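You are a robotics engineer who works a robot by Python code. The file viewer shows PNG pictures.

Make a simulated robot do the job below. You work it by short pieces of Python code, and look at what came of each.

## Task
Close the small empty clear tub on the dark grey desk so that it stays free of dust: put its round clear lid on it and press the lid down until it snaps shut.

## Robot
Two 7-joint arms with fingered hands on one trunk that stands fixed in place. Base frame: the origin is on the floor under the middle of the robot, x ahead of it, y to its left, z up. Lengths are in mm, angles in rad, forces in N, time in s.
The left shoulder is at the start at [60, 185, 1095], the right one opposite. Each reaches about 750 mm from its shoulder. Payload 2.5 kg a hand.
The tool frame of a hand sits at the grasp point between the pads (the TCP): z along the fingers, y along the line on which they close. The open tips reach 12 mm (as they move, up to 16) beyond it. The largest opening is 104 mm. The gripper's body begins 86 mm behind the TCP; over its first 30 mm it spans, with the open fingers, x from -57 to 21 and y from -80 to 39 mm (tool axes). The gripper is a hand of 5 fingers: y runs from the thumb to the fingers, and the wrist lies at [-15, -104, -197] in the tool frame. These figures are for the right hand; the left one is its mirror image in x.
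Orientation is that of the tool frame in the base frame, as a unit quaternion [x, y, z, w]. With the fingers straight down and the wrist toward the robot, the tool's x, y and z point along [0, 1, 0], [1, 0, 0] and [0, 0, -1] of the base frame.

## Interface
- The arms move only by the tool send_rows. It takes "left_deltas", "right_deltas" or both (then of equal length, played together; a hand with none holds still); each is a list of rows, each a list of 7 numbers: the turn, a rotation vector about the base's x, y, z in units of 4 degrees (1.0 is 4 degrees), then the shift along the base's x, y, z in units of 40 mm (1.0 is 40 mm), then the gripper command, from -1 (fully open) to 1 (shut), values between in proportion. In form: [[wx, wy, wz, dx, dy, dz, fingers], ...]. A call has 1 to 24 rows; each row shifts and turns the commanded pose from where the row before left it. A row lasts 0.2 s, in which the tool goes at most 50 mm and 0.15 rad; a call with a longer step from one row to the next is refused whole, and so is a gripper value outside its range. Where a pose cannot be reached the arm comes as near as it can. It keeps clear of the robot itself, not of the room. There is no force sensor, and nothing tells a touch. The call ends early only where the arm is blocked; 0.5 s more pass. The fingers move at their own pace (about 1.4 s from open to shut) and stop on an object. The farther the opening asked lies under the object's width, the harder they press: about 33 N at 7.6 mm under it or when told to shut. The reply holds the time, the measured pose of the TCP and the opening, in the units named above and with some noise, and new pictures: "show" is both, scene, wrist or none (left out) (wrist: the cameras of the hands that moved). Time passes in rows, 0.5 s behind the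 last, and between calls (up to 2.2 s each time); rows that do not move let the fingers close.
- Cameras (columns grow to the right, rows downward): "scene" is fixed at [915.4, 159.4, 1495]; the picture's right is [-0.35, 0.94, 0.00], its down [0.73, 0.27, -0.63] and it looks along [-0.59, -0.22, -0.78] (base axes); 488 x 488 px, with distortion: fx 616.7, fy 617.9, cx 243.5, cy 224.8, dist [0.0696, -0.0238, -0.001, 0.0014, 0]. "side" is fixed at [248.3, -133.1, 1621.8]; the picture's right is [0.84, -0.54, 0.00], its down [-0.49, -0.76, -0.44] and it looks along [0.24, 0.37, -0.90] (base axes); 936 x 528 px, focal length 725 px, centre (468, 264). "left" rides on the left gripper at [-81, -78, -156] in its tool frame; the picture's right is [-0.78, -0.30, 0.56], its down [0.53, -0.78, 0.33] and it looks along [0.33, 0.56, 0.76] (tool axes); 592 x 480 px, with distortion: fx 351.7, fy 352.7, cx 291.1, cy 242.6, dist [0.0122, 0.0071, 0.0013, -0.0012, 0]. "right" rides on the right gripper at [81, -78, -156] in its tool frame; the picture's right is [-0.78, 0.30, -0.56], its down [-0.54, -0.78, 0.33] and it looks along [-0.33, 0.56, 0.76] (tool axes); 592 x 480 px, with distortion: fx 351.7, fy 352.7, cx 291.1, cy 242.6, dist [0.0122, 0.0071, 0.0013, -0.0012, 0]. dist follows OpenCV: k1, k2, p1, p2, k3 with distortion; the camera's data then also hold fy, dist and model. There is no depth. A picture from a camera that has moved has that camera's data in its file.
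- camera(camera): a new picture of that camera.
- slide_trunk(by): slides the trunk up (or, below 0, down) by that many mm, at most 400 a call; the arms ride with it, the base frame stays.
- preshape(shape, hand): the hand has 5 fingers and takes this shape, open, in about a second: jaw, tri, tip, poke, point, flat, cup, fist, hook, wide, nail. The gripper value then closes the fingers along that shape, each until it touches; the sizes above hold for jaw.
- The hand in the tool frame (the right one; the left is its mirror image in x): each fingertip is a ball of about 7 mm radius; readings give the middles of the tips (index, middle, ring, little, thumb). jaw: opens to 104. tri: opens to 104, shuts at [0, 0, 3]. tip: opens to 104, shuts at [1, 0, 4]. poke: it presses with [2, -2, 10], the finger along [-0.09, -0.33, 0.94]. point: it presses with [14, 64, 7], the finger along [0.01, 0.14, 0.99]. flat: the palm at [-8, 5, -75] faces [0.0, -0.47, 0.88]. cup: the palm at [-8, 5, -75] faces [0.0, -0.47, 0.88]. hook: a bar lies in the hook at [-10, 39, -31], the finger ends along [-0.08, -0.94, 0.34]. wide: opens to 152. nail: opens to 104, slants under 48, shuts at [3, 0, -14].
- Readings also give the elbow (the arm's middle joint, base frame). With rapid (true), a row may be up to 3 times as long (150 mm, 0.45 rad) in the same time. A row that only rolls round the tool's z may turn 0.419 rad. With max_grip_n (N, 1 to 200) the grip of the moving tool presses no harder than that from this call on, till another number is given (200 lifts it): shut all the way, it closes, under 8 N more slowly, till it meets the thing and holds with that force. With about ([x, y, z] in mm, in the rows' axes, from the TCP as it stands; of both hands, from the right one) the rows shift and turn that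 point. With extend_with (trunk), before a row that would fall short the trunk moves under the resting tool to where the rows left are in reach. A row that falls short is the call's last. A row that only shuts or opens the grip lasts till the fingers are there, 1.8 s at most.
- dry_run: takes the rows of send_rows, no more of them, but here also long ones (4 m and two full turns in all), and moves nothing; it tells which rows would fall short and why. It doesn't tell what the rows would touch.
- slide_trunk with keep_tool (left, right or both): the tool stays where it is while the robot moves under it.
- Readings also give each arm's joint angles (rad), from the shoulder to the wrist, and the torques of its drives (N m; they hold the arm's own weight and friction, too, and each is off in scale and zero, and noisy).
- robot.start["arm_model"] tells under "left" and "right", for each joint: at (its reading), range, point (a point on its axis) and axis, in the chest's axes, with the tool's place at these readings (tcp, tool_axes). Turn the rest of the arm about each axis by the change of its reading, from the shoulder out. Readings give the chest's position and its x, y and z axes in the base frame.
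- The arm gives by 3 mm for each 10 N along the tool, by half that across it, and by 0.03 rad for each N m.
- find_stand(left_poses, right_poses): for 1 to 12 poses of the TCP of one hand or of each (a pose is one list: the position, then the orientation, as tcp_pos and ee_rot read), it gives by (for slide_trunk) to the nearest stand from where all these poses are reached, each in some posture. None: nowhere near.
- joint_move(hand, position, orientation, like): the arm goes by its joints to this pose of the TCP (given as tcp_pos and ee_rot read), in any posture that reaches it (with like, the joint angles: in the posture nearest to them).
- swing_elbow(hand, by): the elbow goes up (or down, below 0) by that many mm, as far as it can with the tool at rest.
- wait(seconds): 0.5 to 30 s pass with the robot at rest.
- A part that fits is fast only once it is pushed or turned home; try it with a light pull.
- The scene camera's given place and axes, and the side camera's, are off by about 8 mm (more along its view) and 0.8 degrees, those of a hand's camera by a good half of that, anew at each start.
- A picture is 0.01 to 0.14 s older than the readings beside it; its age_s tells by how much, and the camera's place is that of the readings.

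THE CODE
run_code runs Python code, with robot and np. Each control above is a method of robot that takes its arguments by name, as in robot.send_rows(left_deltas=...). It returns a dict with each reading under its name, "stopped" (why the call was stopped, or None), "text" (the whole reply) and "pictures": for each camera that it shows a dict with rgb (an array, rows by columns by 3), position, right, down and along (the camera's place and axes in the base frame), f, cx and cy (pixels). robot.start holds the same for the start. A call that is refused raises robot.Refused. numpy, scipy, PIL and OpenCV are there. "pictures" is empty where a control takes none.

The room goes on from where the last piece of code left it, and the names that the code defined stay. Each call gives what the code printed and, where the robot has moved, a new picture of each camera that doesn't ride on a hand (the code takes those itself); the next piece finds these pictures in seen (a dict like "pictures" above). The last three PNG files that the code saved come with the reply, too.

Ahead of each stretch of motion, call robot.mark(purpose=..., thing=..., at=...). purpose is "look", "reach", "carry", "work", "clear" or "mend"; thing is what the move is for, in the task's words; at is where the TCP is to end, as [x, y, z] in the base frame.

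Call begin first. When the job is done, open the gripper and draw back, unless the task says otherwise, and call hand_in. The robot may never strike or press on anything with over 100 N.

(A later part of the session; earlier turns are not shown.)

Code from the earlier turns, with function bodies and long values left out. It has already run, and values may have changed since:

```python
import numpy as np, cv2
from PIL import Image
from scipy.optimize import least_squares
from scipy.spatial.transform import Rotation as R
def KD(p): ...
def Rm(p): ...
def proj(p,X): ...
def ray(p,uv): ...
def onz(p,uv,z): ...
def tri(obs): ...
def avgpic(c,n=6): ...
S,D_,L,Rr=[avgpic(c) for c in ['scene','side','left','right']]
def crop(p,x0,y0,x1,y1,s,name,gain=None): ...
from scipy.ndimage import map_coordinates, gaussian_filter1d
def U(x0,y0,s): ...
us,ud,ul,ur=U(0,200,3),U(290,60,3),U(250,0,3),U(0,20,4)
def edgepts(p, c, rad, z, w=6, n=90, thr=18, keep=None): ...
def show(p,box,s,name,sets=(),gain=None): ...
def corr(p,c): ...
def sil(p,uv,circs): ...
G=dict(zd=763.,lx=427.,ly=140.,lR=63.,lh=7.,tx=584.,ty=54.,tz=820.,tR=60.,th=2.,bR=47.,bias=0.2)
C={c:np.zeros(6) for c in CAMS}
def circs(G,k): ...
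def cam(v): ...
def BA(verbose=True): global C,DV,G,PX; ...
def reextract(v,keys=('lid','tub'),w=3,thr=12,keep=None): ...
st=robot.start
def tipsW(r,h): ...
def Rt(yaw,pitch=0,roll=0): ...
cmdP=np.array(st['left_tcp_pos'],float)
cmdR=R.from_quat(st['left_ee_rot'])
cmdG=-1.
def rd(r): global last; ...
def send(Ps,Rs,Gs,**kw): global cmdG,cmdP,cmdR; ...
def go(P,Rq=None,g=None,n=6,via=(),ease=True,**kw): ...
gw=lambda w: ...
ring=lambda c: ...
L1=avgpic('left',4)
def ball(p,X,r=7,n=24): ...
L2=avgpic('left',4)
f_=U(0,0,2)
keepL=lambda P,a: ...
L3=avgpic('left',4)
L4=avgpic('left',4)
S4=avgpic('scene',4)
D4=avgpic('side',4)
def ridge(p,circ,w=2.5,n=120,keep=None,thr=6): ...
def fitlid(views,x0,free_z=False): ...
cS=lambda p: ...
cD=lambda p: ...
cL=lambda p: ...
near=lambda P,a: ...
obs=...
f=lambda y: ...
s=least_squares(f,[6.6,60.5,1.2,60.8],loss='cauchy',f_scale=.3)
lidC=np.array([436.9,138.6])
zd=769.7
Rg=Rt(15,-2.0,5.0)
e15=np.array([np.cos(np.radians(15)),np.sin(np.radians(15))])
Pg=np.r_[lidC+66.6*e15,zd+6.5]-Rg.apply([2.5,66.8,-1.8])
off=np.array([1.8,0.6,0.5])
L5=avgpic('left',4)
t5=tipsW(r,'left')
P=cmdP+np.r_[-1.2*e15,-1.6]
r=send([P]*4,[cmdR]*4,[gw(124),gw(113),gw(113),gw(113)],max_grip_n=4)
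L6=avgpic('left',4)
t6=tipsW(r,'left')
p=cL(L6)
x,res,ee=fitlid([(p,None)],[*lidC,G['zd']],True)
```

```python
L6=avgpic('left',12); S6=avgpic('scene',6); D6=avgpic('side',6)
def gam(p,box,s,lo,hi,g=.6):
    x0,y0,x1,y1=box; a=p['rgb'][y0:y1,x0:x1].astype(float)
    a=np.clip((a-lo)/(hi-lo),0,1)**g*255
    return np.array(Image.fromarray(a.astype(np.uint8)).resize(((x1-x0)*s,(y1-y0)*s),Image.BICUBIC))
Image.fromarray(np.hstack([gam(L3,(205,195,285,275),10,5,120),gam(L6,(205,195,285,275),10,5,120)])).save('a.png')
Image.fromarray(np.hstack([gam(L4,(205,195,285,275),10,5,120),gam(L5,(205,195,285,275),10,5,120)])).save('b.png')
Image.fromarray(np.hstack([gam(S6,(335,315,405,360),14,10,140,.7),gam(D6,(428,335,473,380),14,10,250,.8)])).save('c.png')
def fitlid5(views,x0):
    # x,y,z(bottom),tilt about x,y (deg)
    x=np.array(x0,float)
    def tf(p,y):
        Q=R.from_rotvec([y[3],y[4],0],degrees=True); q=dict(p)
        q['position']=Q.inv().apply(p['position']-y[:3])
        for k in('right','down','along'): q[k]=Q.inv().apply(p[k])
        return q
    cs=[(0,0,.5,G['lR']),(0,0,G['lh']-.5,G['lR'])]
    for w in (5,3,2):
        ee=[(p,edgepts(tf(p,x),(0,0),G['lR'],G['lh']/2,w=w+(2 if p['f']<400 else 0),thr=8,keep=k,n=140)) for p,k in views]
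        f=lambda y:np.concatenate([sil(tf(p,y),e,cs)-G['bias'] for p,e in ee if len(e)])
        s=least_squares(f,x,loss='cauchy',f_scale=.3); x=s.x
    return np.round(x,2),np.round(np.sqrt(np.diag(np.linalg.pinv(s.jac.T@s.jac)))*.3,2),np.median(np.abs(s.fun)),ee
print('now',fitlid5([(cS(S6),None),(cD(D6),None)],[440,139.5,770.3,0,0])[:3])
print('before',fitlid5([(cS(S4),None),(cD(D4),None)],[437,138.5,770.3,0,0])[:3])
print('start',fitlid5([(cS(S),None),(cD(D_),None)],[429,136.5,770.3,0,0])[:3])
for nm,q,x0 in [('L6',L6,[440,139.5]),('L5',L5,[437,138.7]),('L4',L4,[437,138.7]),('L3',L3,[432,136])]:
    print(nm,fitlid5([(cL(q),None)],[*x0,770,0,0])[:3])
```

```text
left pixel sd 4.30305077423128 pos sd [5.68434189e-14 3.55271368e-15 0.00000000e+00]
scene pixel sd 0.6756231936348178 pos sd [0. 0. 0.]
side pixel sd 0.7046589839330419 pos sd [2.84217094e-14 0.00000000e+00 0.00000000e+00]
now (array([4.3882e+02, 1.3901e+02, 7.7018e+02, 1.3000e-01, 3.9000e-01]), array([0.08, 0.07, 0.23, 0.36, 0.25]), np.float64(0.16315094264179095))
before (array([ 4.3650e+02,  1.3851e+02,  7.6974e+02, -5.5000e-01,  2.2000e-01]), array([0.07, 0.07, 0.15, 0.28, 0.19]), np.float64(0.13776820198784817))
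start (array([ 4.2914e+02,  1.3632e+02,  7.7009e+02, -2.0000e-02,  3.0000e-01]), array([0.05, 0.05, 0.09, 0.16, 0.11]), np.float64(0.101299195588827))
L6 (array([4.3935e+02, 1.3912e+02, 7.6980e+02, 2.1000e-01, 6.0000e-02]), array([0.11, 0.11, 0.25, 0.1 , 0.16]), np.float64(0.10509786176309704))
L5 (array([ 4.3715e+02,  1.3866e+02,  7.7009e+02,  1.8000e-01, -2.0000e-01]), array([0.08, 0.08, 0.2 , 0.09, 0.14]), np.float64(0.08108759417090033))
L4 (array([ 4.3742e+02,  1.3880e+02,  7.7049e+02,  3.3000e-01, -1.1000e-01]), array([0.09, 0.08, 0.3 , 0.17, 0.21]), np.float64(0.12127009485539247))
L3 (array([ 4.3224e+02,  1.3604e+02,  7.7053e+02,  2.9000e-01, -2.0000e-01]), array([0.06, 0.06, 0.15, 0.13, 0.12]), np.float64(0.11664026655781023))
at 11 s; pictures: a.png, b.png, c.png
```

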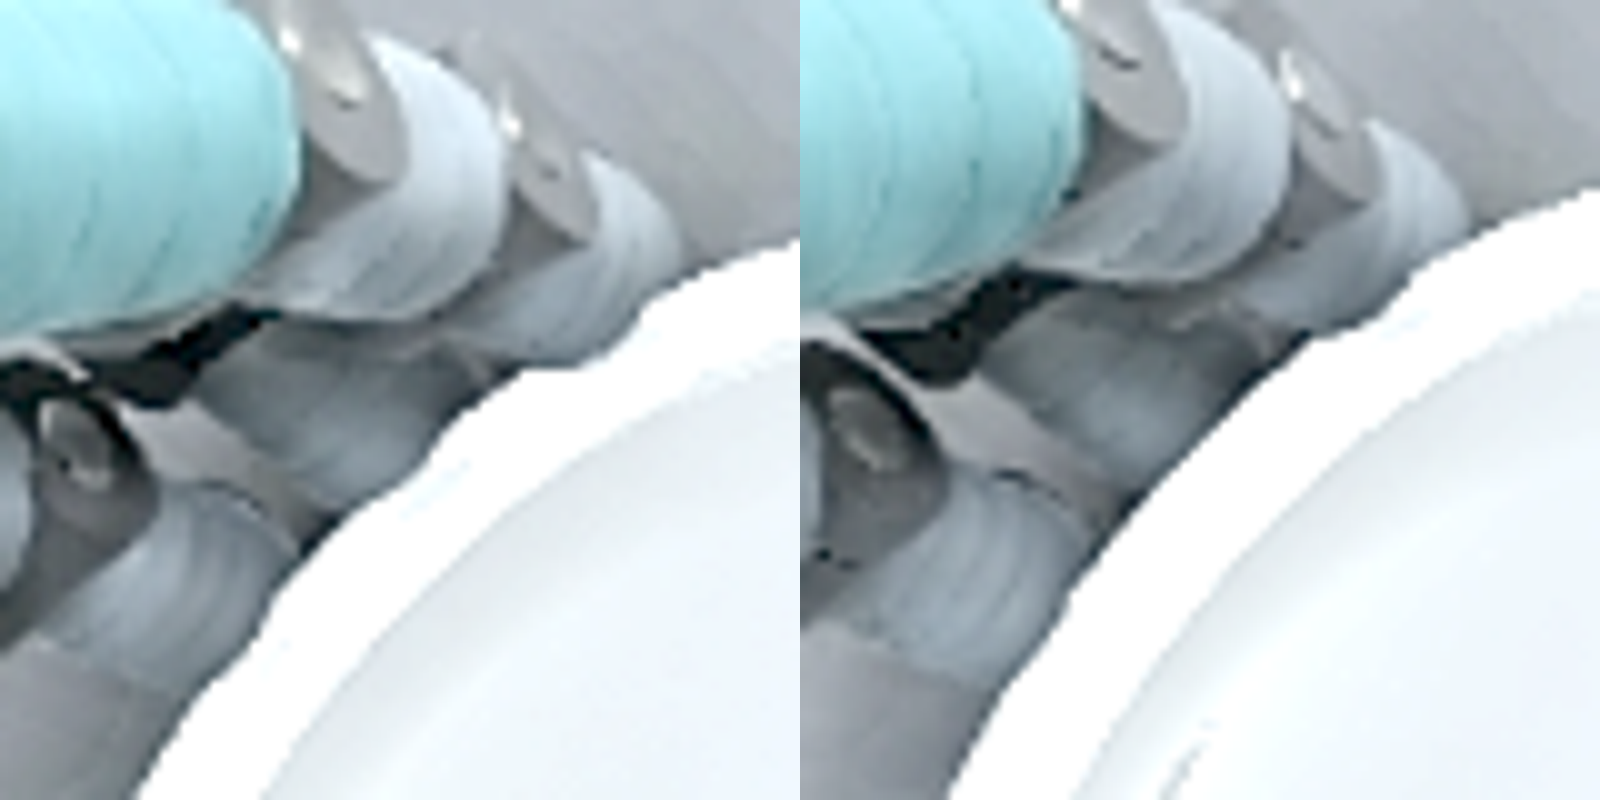

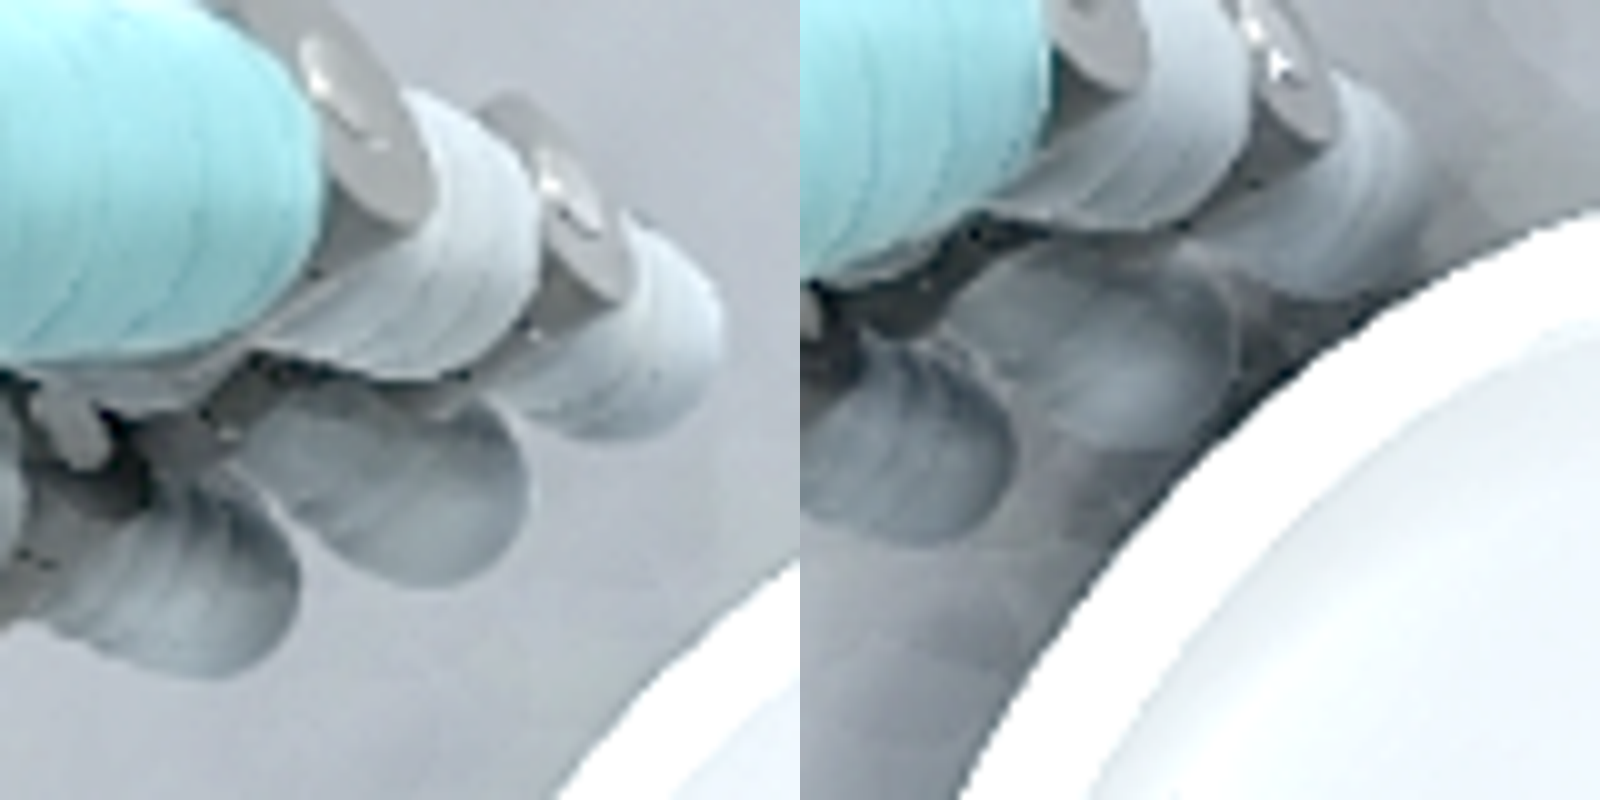

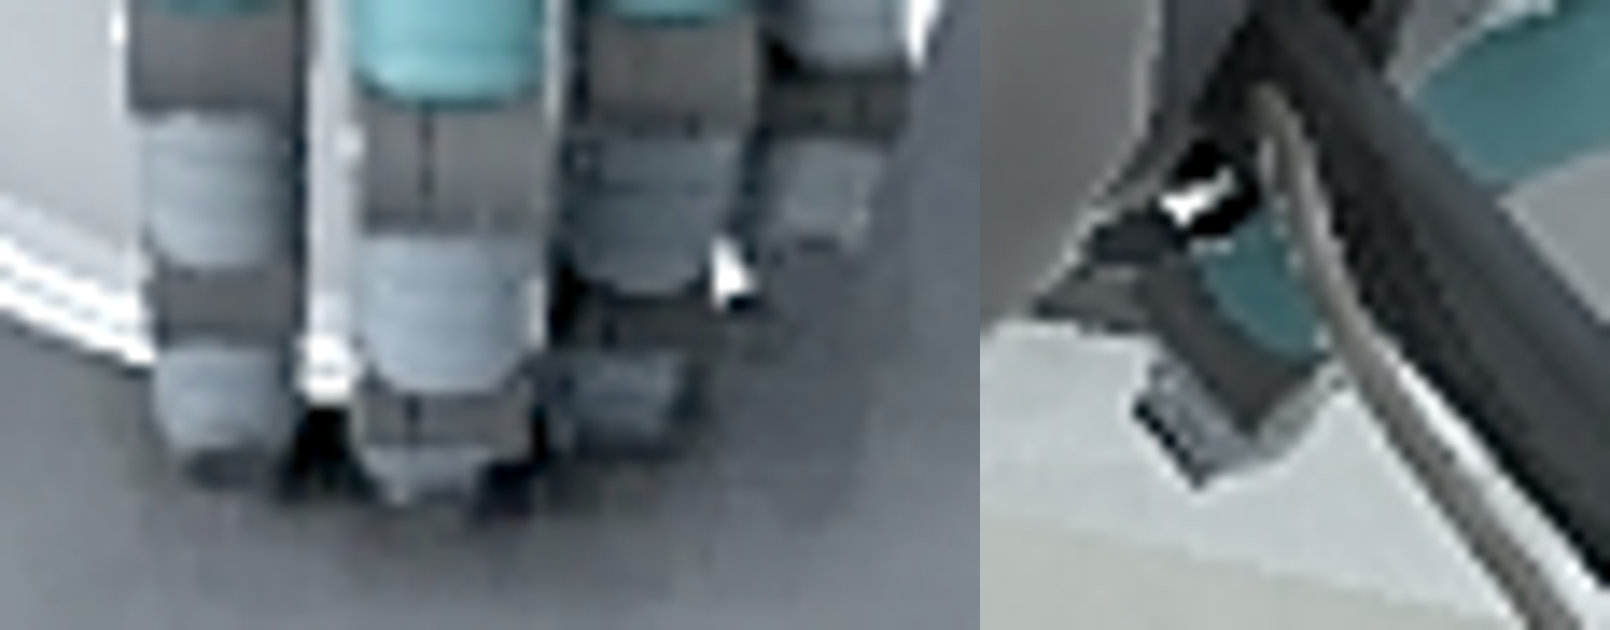

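```python
robot.mark(purpose='carry',thing='round clear lid',at=[586,50,831])
p0=cmdP.copy()
r=send([p0+[0,0,z] for z in (1.2,2.4,3.6,5.5,8.5,13)],[cmdR]*6,[cmdG]*6); lift2=r
L7=avgpic('left',4)
Image.fromarray(np.hstack([show(L6,(190,160,420,480),3,None,gain=(20,200)),show(L7,(190,160,420,480),3,None,gain=(20,200))])).save('a.png')
print(fitlid5([(cL(L7),None)],[439,139,775,0,0])[:3])
```

```text
t 13.0 stopped None tcp [435.0, 135.6, 782.7] cmd [438.1 136.6 784.1] rot err deg [-0.01 -0.12 -0.21] w 119.7
 tips tool [[-5.5, 63.8, -1.0], [10.2, 64.8, 0.3], [27.6, 63.4, -2.2], [42.7, 61.0, -21.8], [0.2, -64.0, -1.8]]
 tips base [[498.0, 146.5, 785.6], [495.0, 162.0, 785.7], [489.1, 178.1, 789.6], [482.7, 190.2, 810.3], [373.1, 119.3, 782.1]]
 q [0.857, 0.691, -1.232, 2.079, 0.333, -1.7, 1.401] tau [11.41, 0.7, 2.98, 3.48, -0.74, 0.13, -0.05] chest [4.3, -1.5, 1096.1]
left pixel sd 2.503111903936643 pos sd [0. 0. 0.]
(array([ 4.4140e+02,  1.4029e+02,  7.7008e+02,  2.4000e-01, -1.0000e-02]), array([0.12, 0.12, 0.28, 0.11, 0.19]), np.float64(0.13155006813073628))
at 13 s; pictures: scene, side, a.png
```

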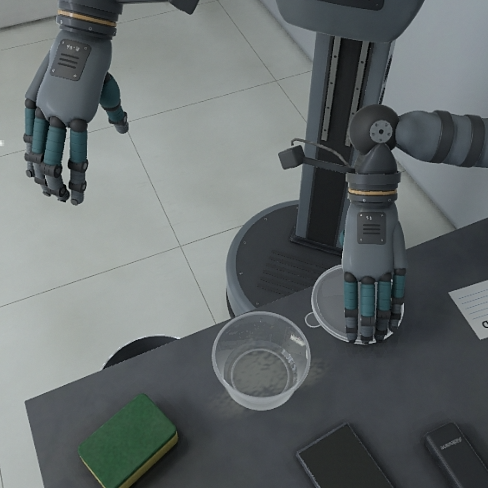

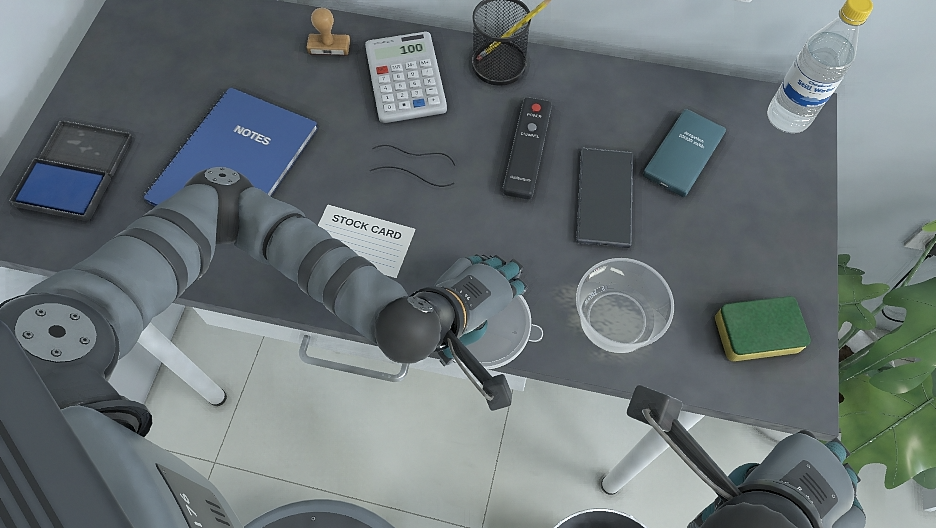

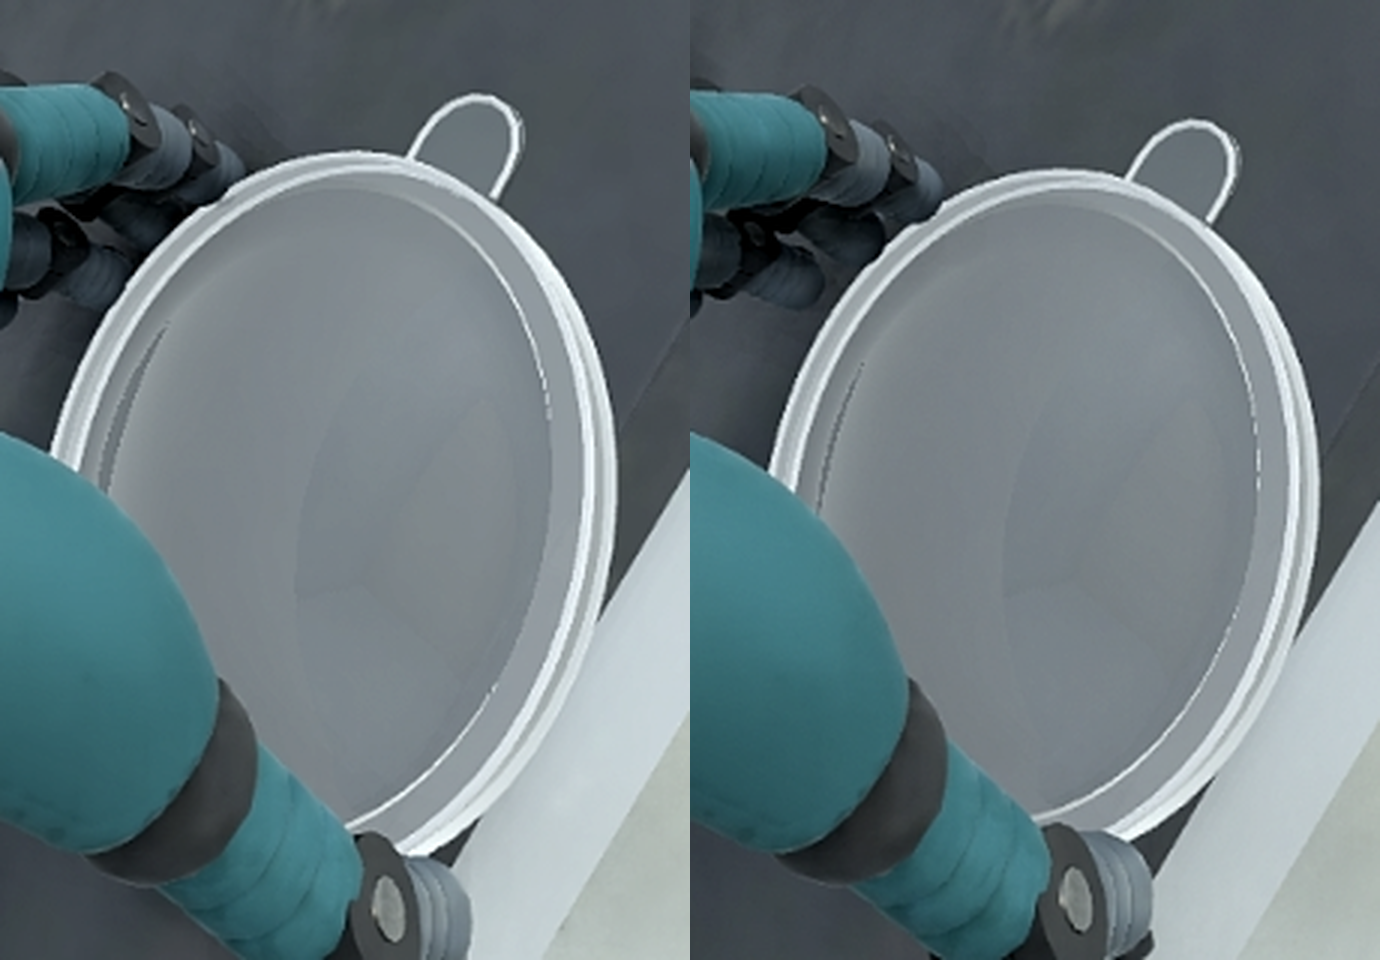

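```python
S7=avgpic('scene',4); D7=avgpic('side',4)
print('lid',fitlid5([(cS(S7),None),(cD(D7),None)],[441,140,770.3,0,0])[:3])
ed=onz(cS(S),[us(74,605),us(780,323),us(1200,155),us(1430,68)],769.8); print(ed, ed[:,:2]@[.7071,.7071])
ed2=onz(cL(L2),[f_(1165,10),f_(806,563)],769.8); print(ed2, ed2[:,:2]@[.7071,.7071])
print('drawer corner',tri([(cD(D_),np.array(ud(703,993))),(cam('L2'),np.array(f_(915,595))),(cam('L1'),np.array(f_(937,615)))]))
print('handle',tri([(cD(D_),np.array(ud(322,957))),(cam('L0'),np.array(ul(975,1335)))]))
rp=np.array(last['right_tcp_pos']); rq=R.from_quat(last['right_ee_rot']); print(rp,last['right_joint angles'])
def rowsfrom(p,q,seq,g=-1):
    rows=[]
    for P,Q in seq:
        rows.append([*map(float,(Q*q.inv()).as_rotvec(degrees=True)/4),*map(float,(np.array(P)-p)/40),g]); p,q=np.array(P,float),Q
    return rows
for yaw in (45,30):
    e=np.array([np.cos(np.radians(yaw)),np.sin(np.radians(yaw)),0])
    Pp=np.array([424,128,776])-49.5*e; Pt=np.array([585,53,850])-48*e
    seq=[(Pp-70*e+[30,-60,60],Rt(yaw*.8,-70)),(Pp-50*e,Rt(yaw,-90)),(Pp,Rt(yaw,-90)),(Pp+[0,0,95],Rt(yaw,-90)),(Pt+[0,0,20],Rt(yaw,-80)),(Pt,Rt(yaw,-78)),(Pt-50*e,Rt(yaw,-78))]
    print(yaw,robot.dry_run(right_deltas=rowsfrom(rp,rq,seq))['text'])
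    print(robot.find_stand(right_poses=[[*map(float,P),*map(float,Q.as_quat())] for P,Q in seq])['text'])
```

```text
scene pixel sd 0.6145932704617234 pos sd [0. 0. 0.]
side pixel sd 0.6425128808789137 pos sd [0. 0. 0.]
lid (array([ 4.3921e+02,  1.4060e+02,  7.6962e+02, -5.2000e-01,  3.5000e-01]), array([0.1 , 0.06, 0.2 , 0.28, 0.23]), np.float64(0.14366693024683058))
[[ 714.76925875 -203.46462865  769.8       ]
 [ 491.91690242   20.04983859  769.8       ]
 [ 332.27208505  178.13208993  769.8       ]
 [ 239.24300395  273.34879533  769.8       ]] [361.54350394 362.01168257 360.90679213 362.45366127]
[[543.4029473  -35.91443951 769.8       ]
 [438.80001161  70.51421709 769.8       ]] [358.84512386 360.13609112]
drawer corner (array([462.43628395,  66.04898295, 634.6949723 ]), [array([-0.7,  0.6]), array([ 0.3, -0.7]), array([-0.9, -0.7])])
handle (array([316.85124346, 159.64440698, 693.57109122]), [array([-1.2,  0.1]), array([-0.3, -1.8])])
[ 497.1 -179.7  986.9] [1.435, 0.866, -1.047, 1.885, -2.059, 1.606, -2.264]
45 right hand would fall short: row 1, 2, 3, 4, 5 (row 1: joint 5, 7 at its end (1 is at the shoulder); short by 78.0 mm and 0.419 rad; another posture of the arm reaches the last pose; with extend_with the robot looks for a place from which the rows are in reach)
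right fingertips at the last pose, as now bent (base frame): [[521.0, -1.0, 907.0], [534.0, -12.0, 908.0], [543.0, -27.0, 908.0], [540.0, -51.0, 910.0], [507.0, -23.0, 793.0]]
by: -100.0
30 right hand would fall short: row 1, 2, 3, 4, 5, 6, 7 (row 1: joint 4, 5 at its end (1 is at the shoulder); short by 173.0 mm and 0.785 rad; another posture of the arm reaches the last pose; with extend_with the robot looks for a place from which the rows are in reach)
right fingertips at the last pose, as now bent (base frame): [[509.0, 17.0, 907.0], [518.0, 3.0, 908.0], [524.0, -13.0, 908.0], [515.0, -36.0, 910.0], [490.0, -1.0, 793.0]]
by: -600.0
at 13 s; pictures: scene, side
```

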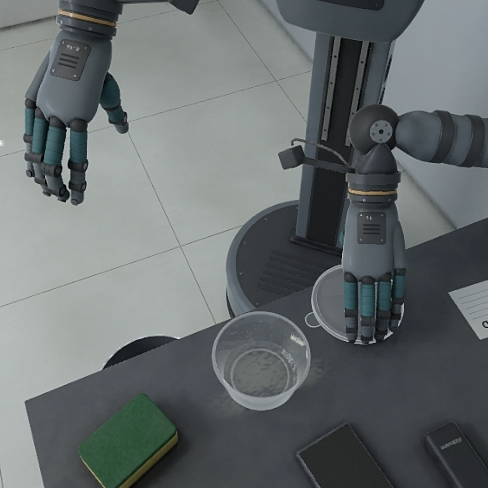

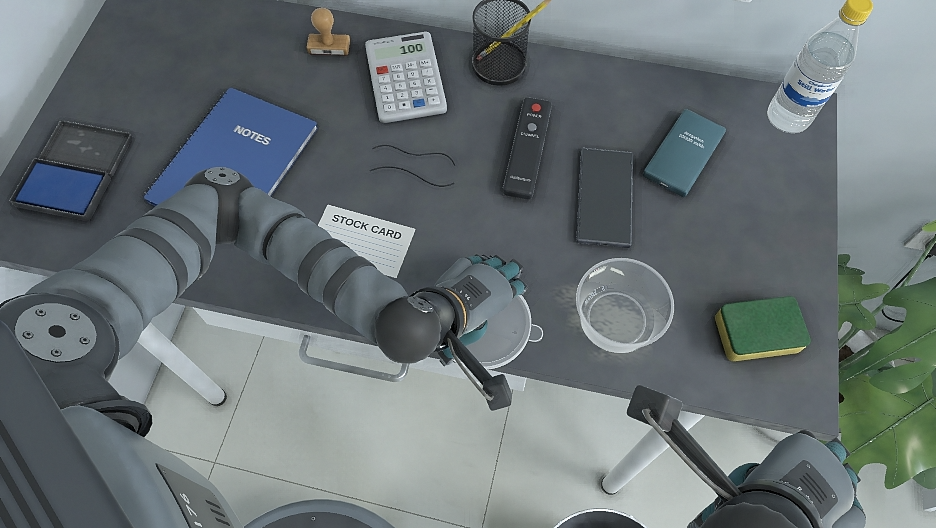

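```python
AM=robot.start['arm_model']
def FK(h,q,chestz=1096.,pts_=False):
    m=AM[h]; Rr_=np.eye(3); t=np.zeros(3); js=[]
    for i in range(7):
        ax=np.array(m['axis'][i]); ax=ax/np.linalg.norm(ax); pt=np.array(m['point'][i])
        js.append(Rr_@pt+t)
        Ri=R.from_rotvec(ax*(q[i]-m['at'][i])).as_matrix()
        t=Rr_@(pt-Ri@pt)+t; Rr_=Rr_@Ri
    Cx=np.array(st['chest axes']).T; c=np.array([4.1,0.5,chestz])
    P=Cx@(Rr_@np.array(m['tcp'])+t)+c; M=Cx@Rr_@np.array(m['tool_axes']).T
    if pts_: return P,R.from_matrix(M),np.array(js)@Cx.T+c
    return P,R.from_matrix(M)
print(FK('left',last['left_joint angles'])[0],last['left_tcp_pos'],FK('right',last['right_joint angles'])[0])
def IK(h,P,Q,q0,chestz=1096.,margin=.08,wq=.5):
    rg=np.array(AM[h]['range']); lo,hi=rg[:,0]+margin,rg[:,1]-margin; q0=np.clip(q0,lo+1e-3,hi-1e-3)
    def f(q):
        p,r=FK(h,q,chestz); return np.r_[p-P,(r*Q.inv()).as_rotvec()*300,wq*(q-q0)]
    s=least_squares(f,q0,bounds=(lo,hi),max_nfev=60); return s.x,np.linalg.norm(s.fun[:6])
rng=np.random.default_rng(0)
qr=np.array(last['right_joint angles']); rgR=np.array(AM['right']['range'])
for yaw in (45,60):
  e=np.array([np.cos(np.radians(yaw)),np.sin(np.radians(yaw)),0]); Pp=np.array([424,128,776])-49.5*e
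  for cz in (1096,1000):
    sols=[]
    for k in range(25):
        q,err=IK('right',Pp-45*e,Rt(yaw,-90),rng.uniform(rgR[:,0],rgR[:,1]) if k else qr,cz,wq=.05)
        if err<1: sols.append(q)
    sols.sort(key=lambda q:np.abs(q-qr).sum())
    print('yaw',yaw,'cz',cz)
    for q in sols[:8]: print('  ',np.round(q,2),np.round(FK('right',q,cz,True)[2][[3,5]]).tolist())
```

```text
[433.29185539 136.59126496 784.42232923] [435.0, 135.6, 782.7] [ 493.48226668 -179.06256666  989.57025651]
yaw 45 cz 1096
   [ 0.1   0.26 -1.03  1.12  0.35  1.26 -0.08] [[97.0, -238.0, 833.0], [228.0, -89.0, 672.0]]
   [ 0.08  0.24 -0.97  1.12  0.29  1.25 -0.05] [[91.0, -234.0, 832.0], [228.0, -89.0, 672.0]]
   [ 0.29  0.33 -1.4   1.12  0.71  1.36 -0.26] [[138.0, -253.0, 846.0], [228.0, -89.0, 672.0]]
   [ 0.4   0.33 -1.62  1.12  0.9   1.44 -0.34] [[162.0, -255.0, 855.0], [228.0, -89.0, 672.0]]
   [ 0.62  0.28 -2.04  1.12  1.25  1.64 -0.45] [[206.0, -242.0, 875.0], [228.0, -89.0, 672.0]]
   [-0.16 -0.09 -0.26  1.12 -0.53  1.3   0.4 ] [[37.0, -156.0, 828.0], [228.0, -89.0, 672.0]]
   [-0.16 -0.12 -0.21  1.12 -0.58  1.31  0.42] [[36.0, -149.0, 829.0], [228.0, -89.0, 672.0]]
   [ 0.79  0.15 -2.43  1.12  1.59  1.86 -0.48] [[240.0, -212.0, 896.0], [228.0, -89.0, 672.0]]
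yaw 45 cz 1000
   [ 0.36  0.55 -1.42  1.68  0.89  1.09 -0.5 ] [[147.0, -308.0, 775.0], [228.0, -89.0, 672.0]]
   [ 0.54  0.55 -1.66  1.68  1.07  1.22 -0.6 ] [[182.0, -309.0, 793.0], [228.0, -89.0, 672.0]]
   [ 0.29  0.53 -1.32  1.68  0.8   1.04 -0.45] [[133.0, -306.0, 769.0], [228.0, -89.0, 672.0]]
   [ 0.6   0.55 -1.74  1.68  1.12  1.27 -0.63] [[193.0, -308.0, 799.0], [228.0, -89.0, 672.0]]
   [-0.18  0.24 -0.63  1.68 -0.07  0.83  0.19] [[29.0, -237.0, 736.0], [228.0, -89.0, 672.0]]
   [-0.22  0.17 -0.54  1.68 -0.22  0.84  0.3 ] [[18.0, -220.0, 735.0], [228.0, -89.0, 672.0]]
   [-0.29  0.02 -0.38  1.68 -0.5   0.91  0.51] [[-1.0, -183.0, 736.0], [228.0, -89.0, 672.0]]
   [-0.36 -0.26 -0.1   1.68 -0.91  1.11  0.79] [[-14.0, -112.0, 750.0], [228.0, -89.0, 672.0]]
yaw 60 cz 1096
   [ 0.31  0.31 -1.14  0.94  0.31  1.37  0.23] [[149.0, -250.0, 849.0], [291.0, -132.0, 672.0]]
   [ 0.21  0.24 -0.86  0.94  0.03  1.35  0.36] [[127.0, -235.0, 838.0], [291.0, -132.0, 672.0]]
   [ 0.2   0.24 -0.84  0.94  0.01  1.35  0.37] [[125.0, -234.0, 838.0], [291.0, -132.0, 672.0]]
   [ 0.41  0.34 -1.37  0.94  0.52  1.41  0.14] [[168.0, -256.0, 858.0], [291.0, -132.0, 672.0]]
   [ 0.19  0.23 -0.83  0.94 -0.    1.35  0.38] [[124.0, -233.0, 837.0], [291.0, -132.0, 672.0]]
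   [ 0.17  0.21 -0.76  0.94 -0.07  1.35  0.41] [[120.0, -228.0, 835.0], [291.0, -132.0, 672.0]]
   [ 0.11  0.13 -0.53  0.94 -0.31  1.37  0.53] [[106.0, -209.0, 830.0], [291.0, -132.0, 672.0]]
   [ 0.08  0.08 -0.42  0.94 -0.42  1.39  0.58] [[100.0, -199.0, 829.0], [291.0, -132.0, 672.0]]
yaw 60 cz 1000
   [ 0.33  0.56 -1.15  1.54  0.47  1.01  0.12] [[145.0, -314.0, 778.0], [291.0, -132.0, 672.0]]
   [ 0.4   0.58 -1.25  1.54  0.56  1.04  0.06] [[157.0, -318.0, 785.0], [291.0, -132.0, 672.0]]
   [ 0.44  0.6  -1.32  1.54  0.62  1.07  0.01] [[165.0, -320.0, 790.0], [291.0, -132.0, 672.0]]
   [ 0.21  0.5  -0.96  1.54  0.26  0.97  0.26] [[122.0, -301.0, 763.0], [291.0, -132.0, 672.0]]
   [ 0.85  0.58 -1.93  1.54  1.07  1.34 -0.24] [[234.0, -317.0, 839.0], [291.0, -132.0, 672.0]]
   [ 0.85  0.58 -1.93  1.54  1.07  1.34 -0.24] [[234.0, -317.0, 839.0], [291.0, -132.0, 672.0]]
   [ 0.16  0.47 -0.87  1.54  0.16  0.95  0.33] [[112.0, -293.0, 757.0], [291.0, -132.0, 672.0]]
   [-0.1   0.08 -0.28  1.54 -0.63  1.07  0.89] [[52.0, -201.0, 730.0], [291.0, -132.0, 672.0]]
at 13 s; pictures: none, as the robot has not moved
```

```python
Rd=Rt(30,-1.5,3.0); e30=np.array([np.cos(np.radians(30)),np.sin(np.radians(30)),0])
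A=np.array([442,137,772.2])+[1.8,.7,.9]; B=np.array([418.6,123.6,772.2])+[1.8,.7,.9]
robot.mark(purpose='mend',thing='round clear lid',at=[419,124,772])
p0=cmdP.copy(); rv=(Rd*cmdR.inv()).as_rotvec(); Rs=lambda u:R.from_rotvec(rv*u)*cmdR
Ps=[p0*.7+np.r_[A[:2],p0[2]]*.3,p0*.25+np.r_[A[:2],p0[2]-1]*.75,np.r_[A[:2],779.5],np.r_[A[:2],774.5],A+(B-A)*.05]+[A+(B-A)*u for u in (.2,.42,.64,.83,.95,1.)]
r=send(Ps,[Rs(.3),Rs(.7),Rs(1)]+[Rd]*8,[gw(130)]*11); drag=r
L8=avgpic('left',4); S8=avgpic('scene',4); D8=avgpic('side',4)
x=fitlid5([(cL(L8),None)],[421.6,130,770,0,0]); print(x[:3],'inside',x[0][:2]@[.7071,.7071]-361)
print(fitlid5([(cS(S8),None),(cD(D8),None)],[*x[0][:2],770.3,0,0])[:3])
show(L8,(150,120,520,480),3,'a.png',gain=(20,200))
```

```text
t 15.6 stopped None tcp [418.6, 125.0, 773.0] cmd [420.4 124.3 773.1] rot err deg [ 0.17  0.16 -0.09] w 129.9
 tips tool [[-6.5, 70.6, -5.6], [10.9, 71.7, -4.5], [27.6, 72.0, -7.8], [42.8, 69.3, -28.5], [-0.6, -72.9, -6.1]]
 tips base [[483.1, 154.2, 780.0], [475.3, 169.9, 779.9], [467.3, 184.3, 784.2], [457.5, 194.8, 805.6], [355.8, 87.8, 777.2]]
 q [0.815, 0.569, -1.225, 2.044, 0.284, -1.911, 1.632] tau [12.08, 0.0, 3.03, 3.93, -0.57, -0.21, -0.07] chest [4.1, -0.0, 1095.0]
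left pixel sd 2.3475281314307095 pos sd [0. 0. 0.]
scene pixel sd 0.6146353765918388 pos sd [0. 0. 0.]
side pixel sd 0.6420887571823661 pos sd [0. 0. 0.]
(array([ 4.2151e+02,  1.3211e+02,  7.6966e+02,  2.6000e-01, -2.1000e-01]), array([0.06, 0.1 , 0.21, 0.11, 0.15]), np.float64(0.08455997648085284)) inside 30.46470199999999
(array([ 4.2108e+02,  1.3166e+02,  7.6914e+02, -1.6100e+00, -2.1000e-01]), array([0.09, 0.08, 0.22, 0.36, 0.23]), np.float64(0.1910035965652591))
at 16 s; pictures: scene, side, a.png
```

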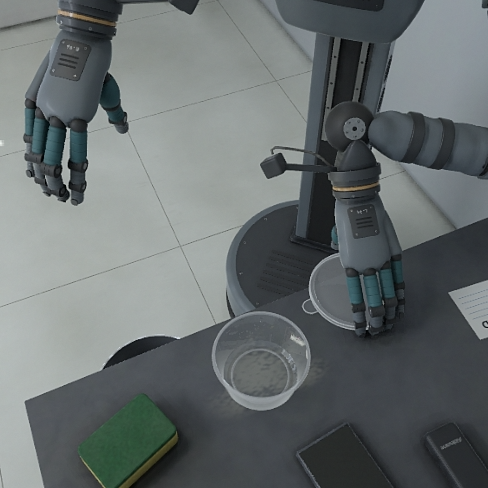

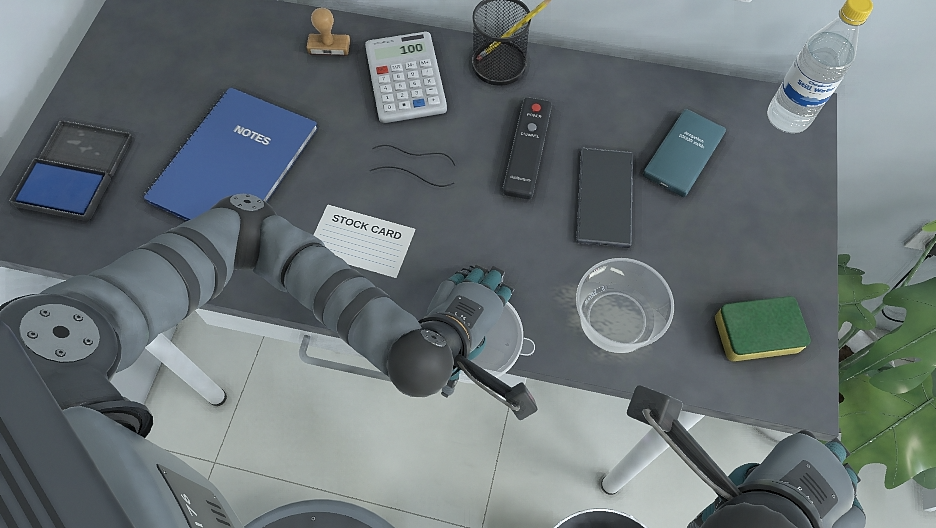

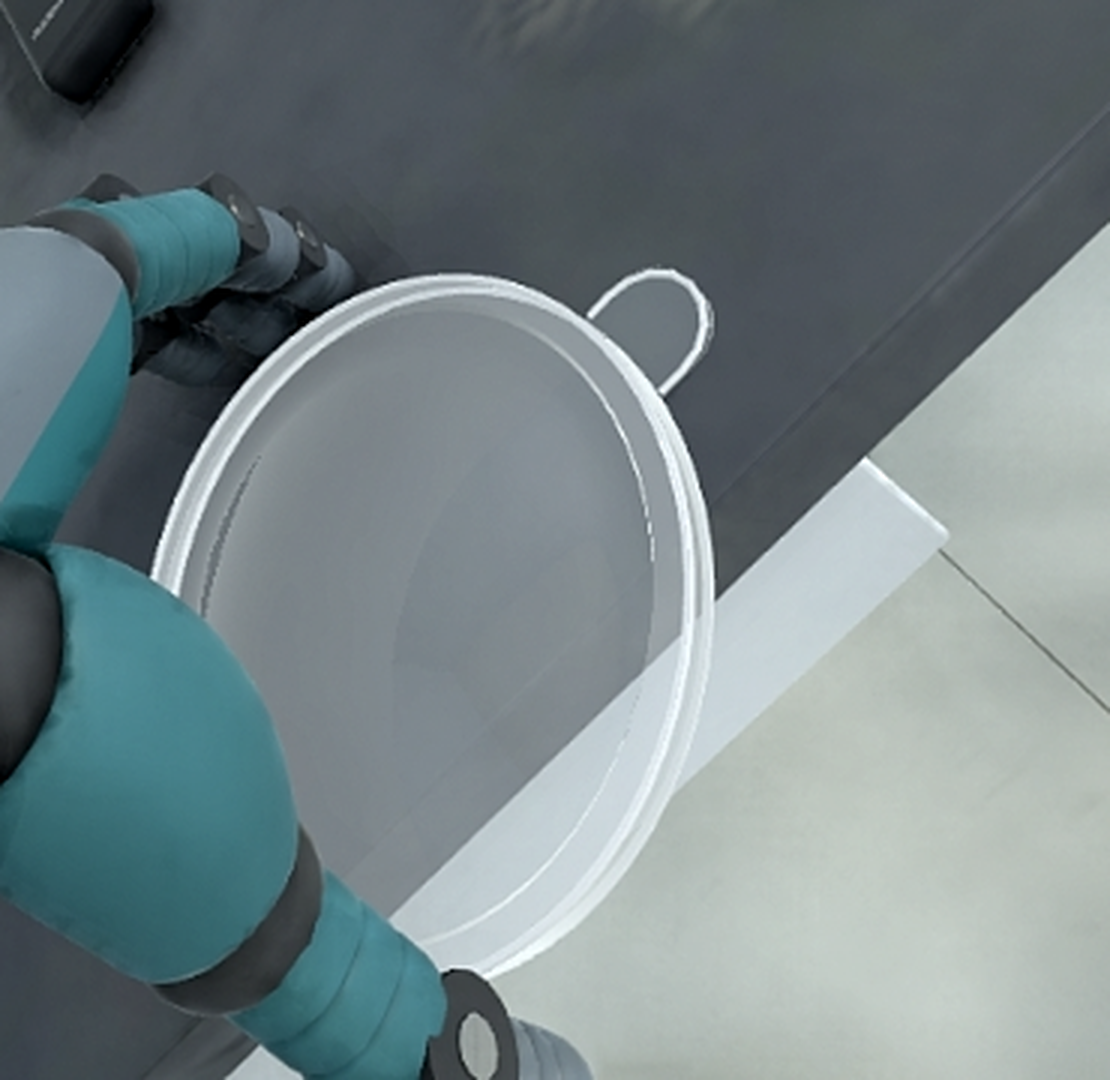

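```python
lidC=np.array([421.3,131.9]); tubC=np.array([G['tx'],G['ty']]); e45=np.array([.70711,.70711,0])
def handcam(h,P,Q):
    p=dict(L if h=='left' else Rr); sg=1 if h=='left' else -1
    P0,Q0=np.array(st[h+'_tcp_pos']),R.from_quat(st[h+'_ee_rot']); T=Q*Q0.inv()
    p['position']=T.apply(p['position']-P0)+P
    for k in('right','down','along'): p[k]=T.apply(p[k])
    return corr(p,C[h])
for P,yaw in [((490,215,900),-25),((500,200,910),-35),((480,215,930),-20),((470,200,930),-30)]:
    p=handcam('left',np.array(P),Rt(yaw))
    print(P,yaw,np.round(p['position']),np.round(proj(p,[[*lidC,776],[378,89,776],[*tubC,827],[544,12,840],[626,94,827]])).tolist())
Pp=np.r_[lidC,776.5]-49.5*e45; Rp=Rt(45,-90)
Ppre=Pp-32*e45
qg,err=IK('right',Ppre,Rp,np.array([.3,.35,-1.3,1.15,.55,1.3,-.2])); print(qg,err)
qr=np.array(last['right_joint angles']); rp=np.array(last['right_tcp_pos']); rq=R.from_quat(last['right_ee_rot'])
for u in np.linspace(0,1,11):
    P,Q,J=FK('right',qr+(qg-qr)*u,pts_=True); M=Q.as_matrix()
    print(round(u,1),np.round(P),'n',round(P@e45),'z',np.round(M[:,2],2),'y',np.round(M[:,1],2),'wrist',np.round(J[5]),'elb',np.round(J[3]))
```

```text
(490, 215, 900) -25 [ 389.  168. 1054.] [[530.0, 317.0], [661.0, 304.0], [382.0, 107.0], [454.0, 60.0], [321.0, 134.0]]
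(500, 200, 910) -35 [ 392.  171. 1064.] [[523.0, 319.0], [637.0, 290.0], [352.0, 141.0], [411.0, 94.0], [298.0, 172.0]]
(480, 215, 930) -20 [ 384.  159. 1084.] [[522.0, 327.0], [640.0, 327.0], [404.0, 122.0], [475.0, 85.0], [344.0, 142.0]]
(470, 200, 930) -30 [ 365.  162. 1084.] [[487.0, 314.0], [585.0, 295.0], [351.0, 141.0], [407.0, 102.0], [300.0, 166.0]]
[ 0.24535905  0.26897206 -1.28417715  1.07797214  0.5995921   1.3098566
 -0.20786214] 0.00027519150374969163
0.0 [ 493. -179.  990.] n 222 z [-0. -0. -1.] y [ 1. -0. -0.] wrist [ 389. -194. 1187.] elb [ 248. -379. 1081.]
0.1 [ 446. -121.  927.] n 230 z [-0.34  0.27 -0.9 ] y [ 0.93 -0.04 -0.36] wrist [ 415. -185. 1139.] elb [ 256. -367. 1055.]
0.2 [393. -68. 894.] n 230 z [-0.6   0.5  -0.62] y [ 0.71 -0.03 -0.71] wrist [ 432. -176. 1086.] elb [ 259. -355. 1028.]
0.3 [346. -21. 885.] n 230 z [-0.7   0.67 -0.24] y [ 0.33  0.01 -0.94] wrist [ 441. -165. 1029.] elb [ 258. -342. 1000.]
0.4 [316.  16. 893.] n 235 z [-0.62  0.77  0.14] y [-0.12  0.08 -0.99] wrist [ 440. -154.  969.] elb [ 253. -328.  971.]
0.5 [304.  44. 905.] n 246 z [-0.39  0.81  0.43] y [-0.56  0.16 -0.81] wrist [ 428. -142.  910.] elb [ 242. -314.  943.]
0.6 [310.  64. 911.] n 264 z [-0.07  0.81  0.58] y [-0.87  0.24 -0.44] wrist [ 407. -129.  853.] elb [ 227. -300.  917.]
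0.7 [327.  75. 903.] n 284 z [0.25 0.79 0.56] y [-0.96  0.27  0.05] wrist [ 376. -116.  798.] elb [ 208. -285.  893.]
0.8 [346.  80. 877.] n 302 z [0.5  0.75 0.42] y [-0.81  0.24  0.53] wrist [ 336. -103.  749.] elb [ 185. -269.  871.]
0.9 [361.  80. 834.] n 312 z [0.65 0.73 0.21] y [-0.46  0.15  0.88] wrist [289. -89. 707.] elb [ 159. -254.  854.]
1.0 [364.  74. 777.] n 310 z [ 0.71  0.71 -0.  ] y [0. 0. 1.] wrist [235. -76. 672.] elb [ 130. -238.  840.]
at 16 s; pictures: none, as the robot has not moved
```

```python
N=20
def rel(q):  # FK shifted so that it matches the reading at the start
    P,Q=FK('right',q); return P,Q
P0m,Q0m=FK('right',qr)
def qpath(x):
    u=np.linspace(0,1,N+1)[:,None]; B=x.reshape(3,7)
    return qr+(qg-qr)*u+sum(np.sin(np.pi*(k+1)*u)*B[k] for k in range(3))
def cost(x):
    qs=qpath(x); F=[FK('right',q,pts_=True) for q in qs]; r=[]
    for i in range(N):
        r+=list((F[i+1][0]-F[i][0])/25); r+=list((F[i+1][1]*F[i][1].inv()).as_rotvec()/.09); r+=list((qs[i+1]-qs[i])/.22)
        r.append(max(0,F[i+1][0]@e45-(Ppre@e45-min(35,(N-i-1)*7)))/5)
        r.append(max(0,.35-qs[i+1][5])*20)
    return np.array(r)
x0=np.zeros((3,7)); x0[0,5]=-.9
s=least_squares(cost,x0.ravel(),max_nfev=30); qs=qpath(s.x)
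path=[]
for i,q in enumerate(qs):
    P,Q,J=FK('right',q,pts_=True); u=i/N
    path.append((P+(rp-P0m)*(1-u),R.from_rotvec((rq*Q0m.inv()).as_rotvec()*(1-u))*Q)); M=Q.as_matrix()
    if i%2==0: print(i,np.round(P),'n',round(P@e45),'z',np.round(M[:,2],2),'y',np.round(M[:,1],2),np.round(q,2))
rowsR=rowsfrom(rp,rq,path[1:],0.)
print('max step',max(np.linalg.norm(r[:3])*4*np.pi/180 for r in rowsR),max(np.linalg.norm(r[3:6])*40 for r in rowsR),'total rot',sum(np.linalg.norm(r[:3])*4 for r in rowsR))
more=[(Pp,Rp),(Pp+[0,0,95],Rp),(np.r_[tubC,870]-48*e45,Rt(45,-80)),(np.r_[tubC,850]-48*e45,Rt(45,-78))]
print(robot.dry_run(right_deltas=rowsfrom(rp,rq,path[1:]+more,0.))['text'])
```

```text
0 [ 493. -179.  990.] n 222 z [-0. -0. -1.] y [ 1. -0. -0.] [ 1.44  0.86 -1.05  1.88 -2.06  1.61 -2.26]
2 [ 458. -157.  960.] n 213 z [-0.36  0.11 -0.93] y [ 0.9  -0.21 -0.38] [ 1.49  0.72 -1.13  1.67 -1.84  1.83 -2.04]
4 [ 417. -134.  946.] n 200 z [-0.64  0.22 -0.73] y [ 0.63 -0.39 -0.67] [ 1.49  0.59 -1.2   1.46 -1.61  2.02 -1.81]
6 [ 378. -108.  936.] n 191 z [-0.81  0.38 -0.45] y [ 0.23 -0.5  -0.84] [ 1.44  0.49 -1.26  1.26 -1.34  2.14 -1.57]
8 [348. -80. 925.] n 190 z [-0.82  0.57 -0.1 ] y [-0.24 -0.5  -0.83] [ 1.31  0.43 -1.29  1.08 -1.05  2.2  -1.31]
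10 [328. -51. 909.] n 196 z [-0.65  0.73  0.22] y [-0.67 -0.41 -0.62] [ 1.14  0.4  -1.33  0.95 -0.74  2.19 -1.06]
12 [318. -24. 890.] n 208 z [-0.35  0.83  0.43] y [-0.93 -0.27 -0.23] [ 0.94  0.38 -1.36  0.87 -0.43  2.12 -0.81]
14 [318.   2. 870.] n 227 z [0.   0.86 0.5 ] y [-0.97 -0.12  0.21] [ 0.75  0.37 -1.38  0.87 -0.13  1.99 -0.6 ]
16 [330.  29. 849.] n 254 z [0.33 0.83 0.44] y [-0.79 -0.01  0.61] [ 0.57  0.35 -1.38  0.91  0.14  1.8  -0.43]
18 [350.  53. 819.] n 285 z [0.59 0.77 0.26] y [-0.45  0.04  0.89] [ 0.4   0.31 -1.34  0.99  0.38  1.57 -0.3 ]
20 [364.  74. 777.] n 310 z [ 0.71  0.71 -0.  ] y [0. 0. 1.] [ 0.25  0.27 -1.28  1.08  0.6   1.31 -0.21]
max step 0.24816960200848628 26.36053540887106 total rot 268.8946751712463
right hand would fall short: row 11, 12, 13, 14, 15, 16, 17, 18, 19, 20, 21, 22 (row 11: joint 3, 6 at its end (1 is at the shoulder); short by 12.0 mm and 0.192 rad; another posture of the arm reaches the last pose; with extend_with the robot looks for a place from which the rows are in reach)
right fingertips at the last pose, as now bent (base frame): [[556.0, 34.0, 907.0], [569.0, 23.0, 908.0], [578.0, 8.0, 908.0], [575.0, -16.0, 910.0], [542.0, 13.0, 793.0]]
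at 16 s; pictures: scene, side
```

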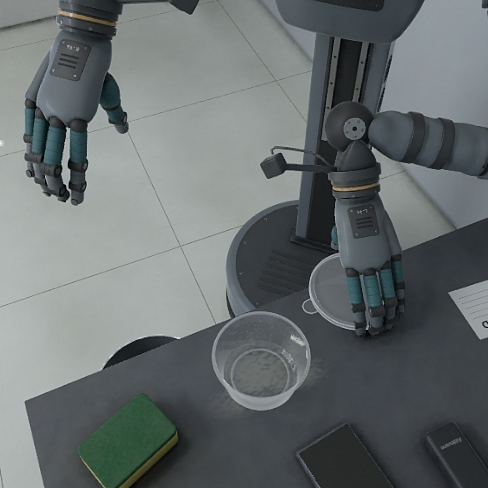

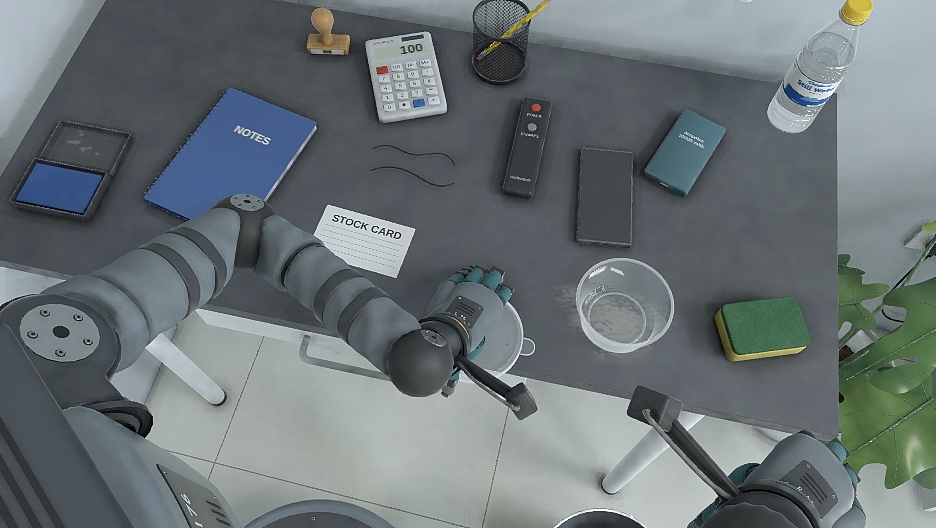

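```python
def best(h,P,Q,q0,cz=1096.):
    rg=np.array(AM[h]['range']); mid=rg.mean(1); hw=(rg[:,1]-rg[:,0])/2
    def f(q):
        p,r=FK(h,q,cz); m=hw-np.abs(q-mid)
        return np.r_[p-P,(r*Q.inv()).as_rotvec()*300,.3*np.exp(-m*4)]
    s=least_squares(f,q0,max_nfev=150); q=s.x
    return np.round(q,2),round(float((hw-np.abs(q-mid)).min()),2),round(np.linalg.norm(s.fun[:6]),1)
q0=np.array([.35,.32,-1.25,.95,-2.7,-1.4,-2.85])
for cz in (1096,1040):
  for yaw in (60,70,80):
    ed_=np.array([np.cos(np.radians(52)),np.sin(np.radians(52)),0]); e=np.array([np.cos(np.radians(yaw)),np.sin(np.radians(yaw)),0])
    P=np.r_[lidC,776.5]-49.5*ed_
    print(cz,yaw,'pick',*best('right',P,Rt(yaw,-90),q0,cz),'| place',*best('right',np.r_[tubC,848]-48*e,Rt(yaw,-79),q0,cz))
ql=np.array(last['left_joint angles'])
for cz in (1096,1000,900):
  for yaw in (10,25):
    e=np.array([np.cos(np.radians(yaw)),np.sin(np.radians(yaw)),0]); P=np.r_[lidC,776.5]-49.5*e30.tolist().__class__([*e30]).__class__([*e30])[0]*0-49.5*e30
    print('left',cz,yaw,*best('left',P,Rt(yaw,-90),np.array([.3,.2,-1.3,1.2,.5,1.4,0.]),cz))
```

```text
1096 60 pick [ 0.42  0.17 -1.28  0.8  -2.71 -1.38 -2.97] 0.03 0.0 | place [ 0.95  0.28 -1.69  0.6  -2.3  -1.26 -2.62] 0.39 0.0
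1096 70 pick [ 0.58  0.12 -1.58  0.59 -2.54 -1.54 -2.84] 0.16 0.0 | place [ 0.97  0.1  -1.61  0.15 -2.54 -1.49 -2.3 ] 0.12 16.9
1096 80 pick [ 0.65 -0.08 -1.77  0.15 -2.44 -1.79 -2.59] 0.12 4.4 | place [ 1.02  0.11 -1.8   0.15 -2.44 -1.56 -2.2 ] 0.12 47.0
1040 60 pick [ 0.35  0.32 -1.15  1.22 -2.78 -1.1  -2.99] 0.02 0.0 | place [ 0.99  0.47 -1.52  0.99 -2.4  -1.02 -2.65] 0.35 0.0
1040 70 pick [ 0.56  0.34 -1.4   1.1  -2.65 -1.24 -2.88] 0.12 0.0 | place [ 1.13  0.27 -1.89  0.52 -2.25 -1.37 -2.38] 0.49 0.0
1040 80 pick [ 0.75  0.28 -1.68  0.92 -2.51 -1.43 -2.76] 0.24 0.0 | place [ 1.1   0.11 -1.7   0.15 -2.53 -1.56 -2.11] 0.12 24.6
left 1096 10 [-0.19  0.16 -0.68  1.23  0.67  1.47 -0.69] 0.54 0.0
left 1096 25 [-0.13 -0.   -0.67  1.1   0.72  1.62 -0.88] 0.39 0.0
left 1000 10 [-0.24  0.35 -0.78  1.77  0.86  1.27 -1.03] 0.74 0.0
left 1000 25 [-0.19  0.17 -0.8   1.66  0.86  1.42 -1.24] 0.58 0.0
left 900 10 [-0.16  0.47 -0.85  2.19  1.1   1.14 -1.42] 0.32 0.0
left 900 25 [-0.1   0.27 -0.91  2.07  1.04  1.29 -1.64] 0.44 0.0
at 16 s; pictures: none, as the robot has not moved
```

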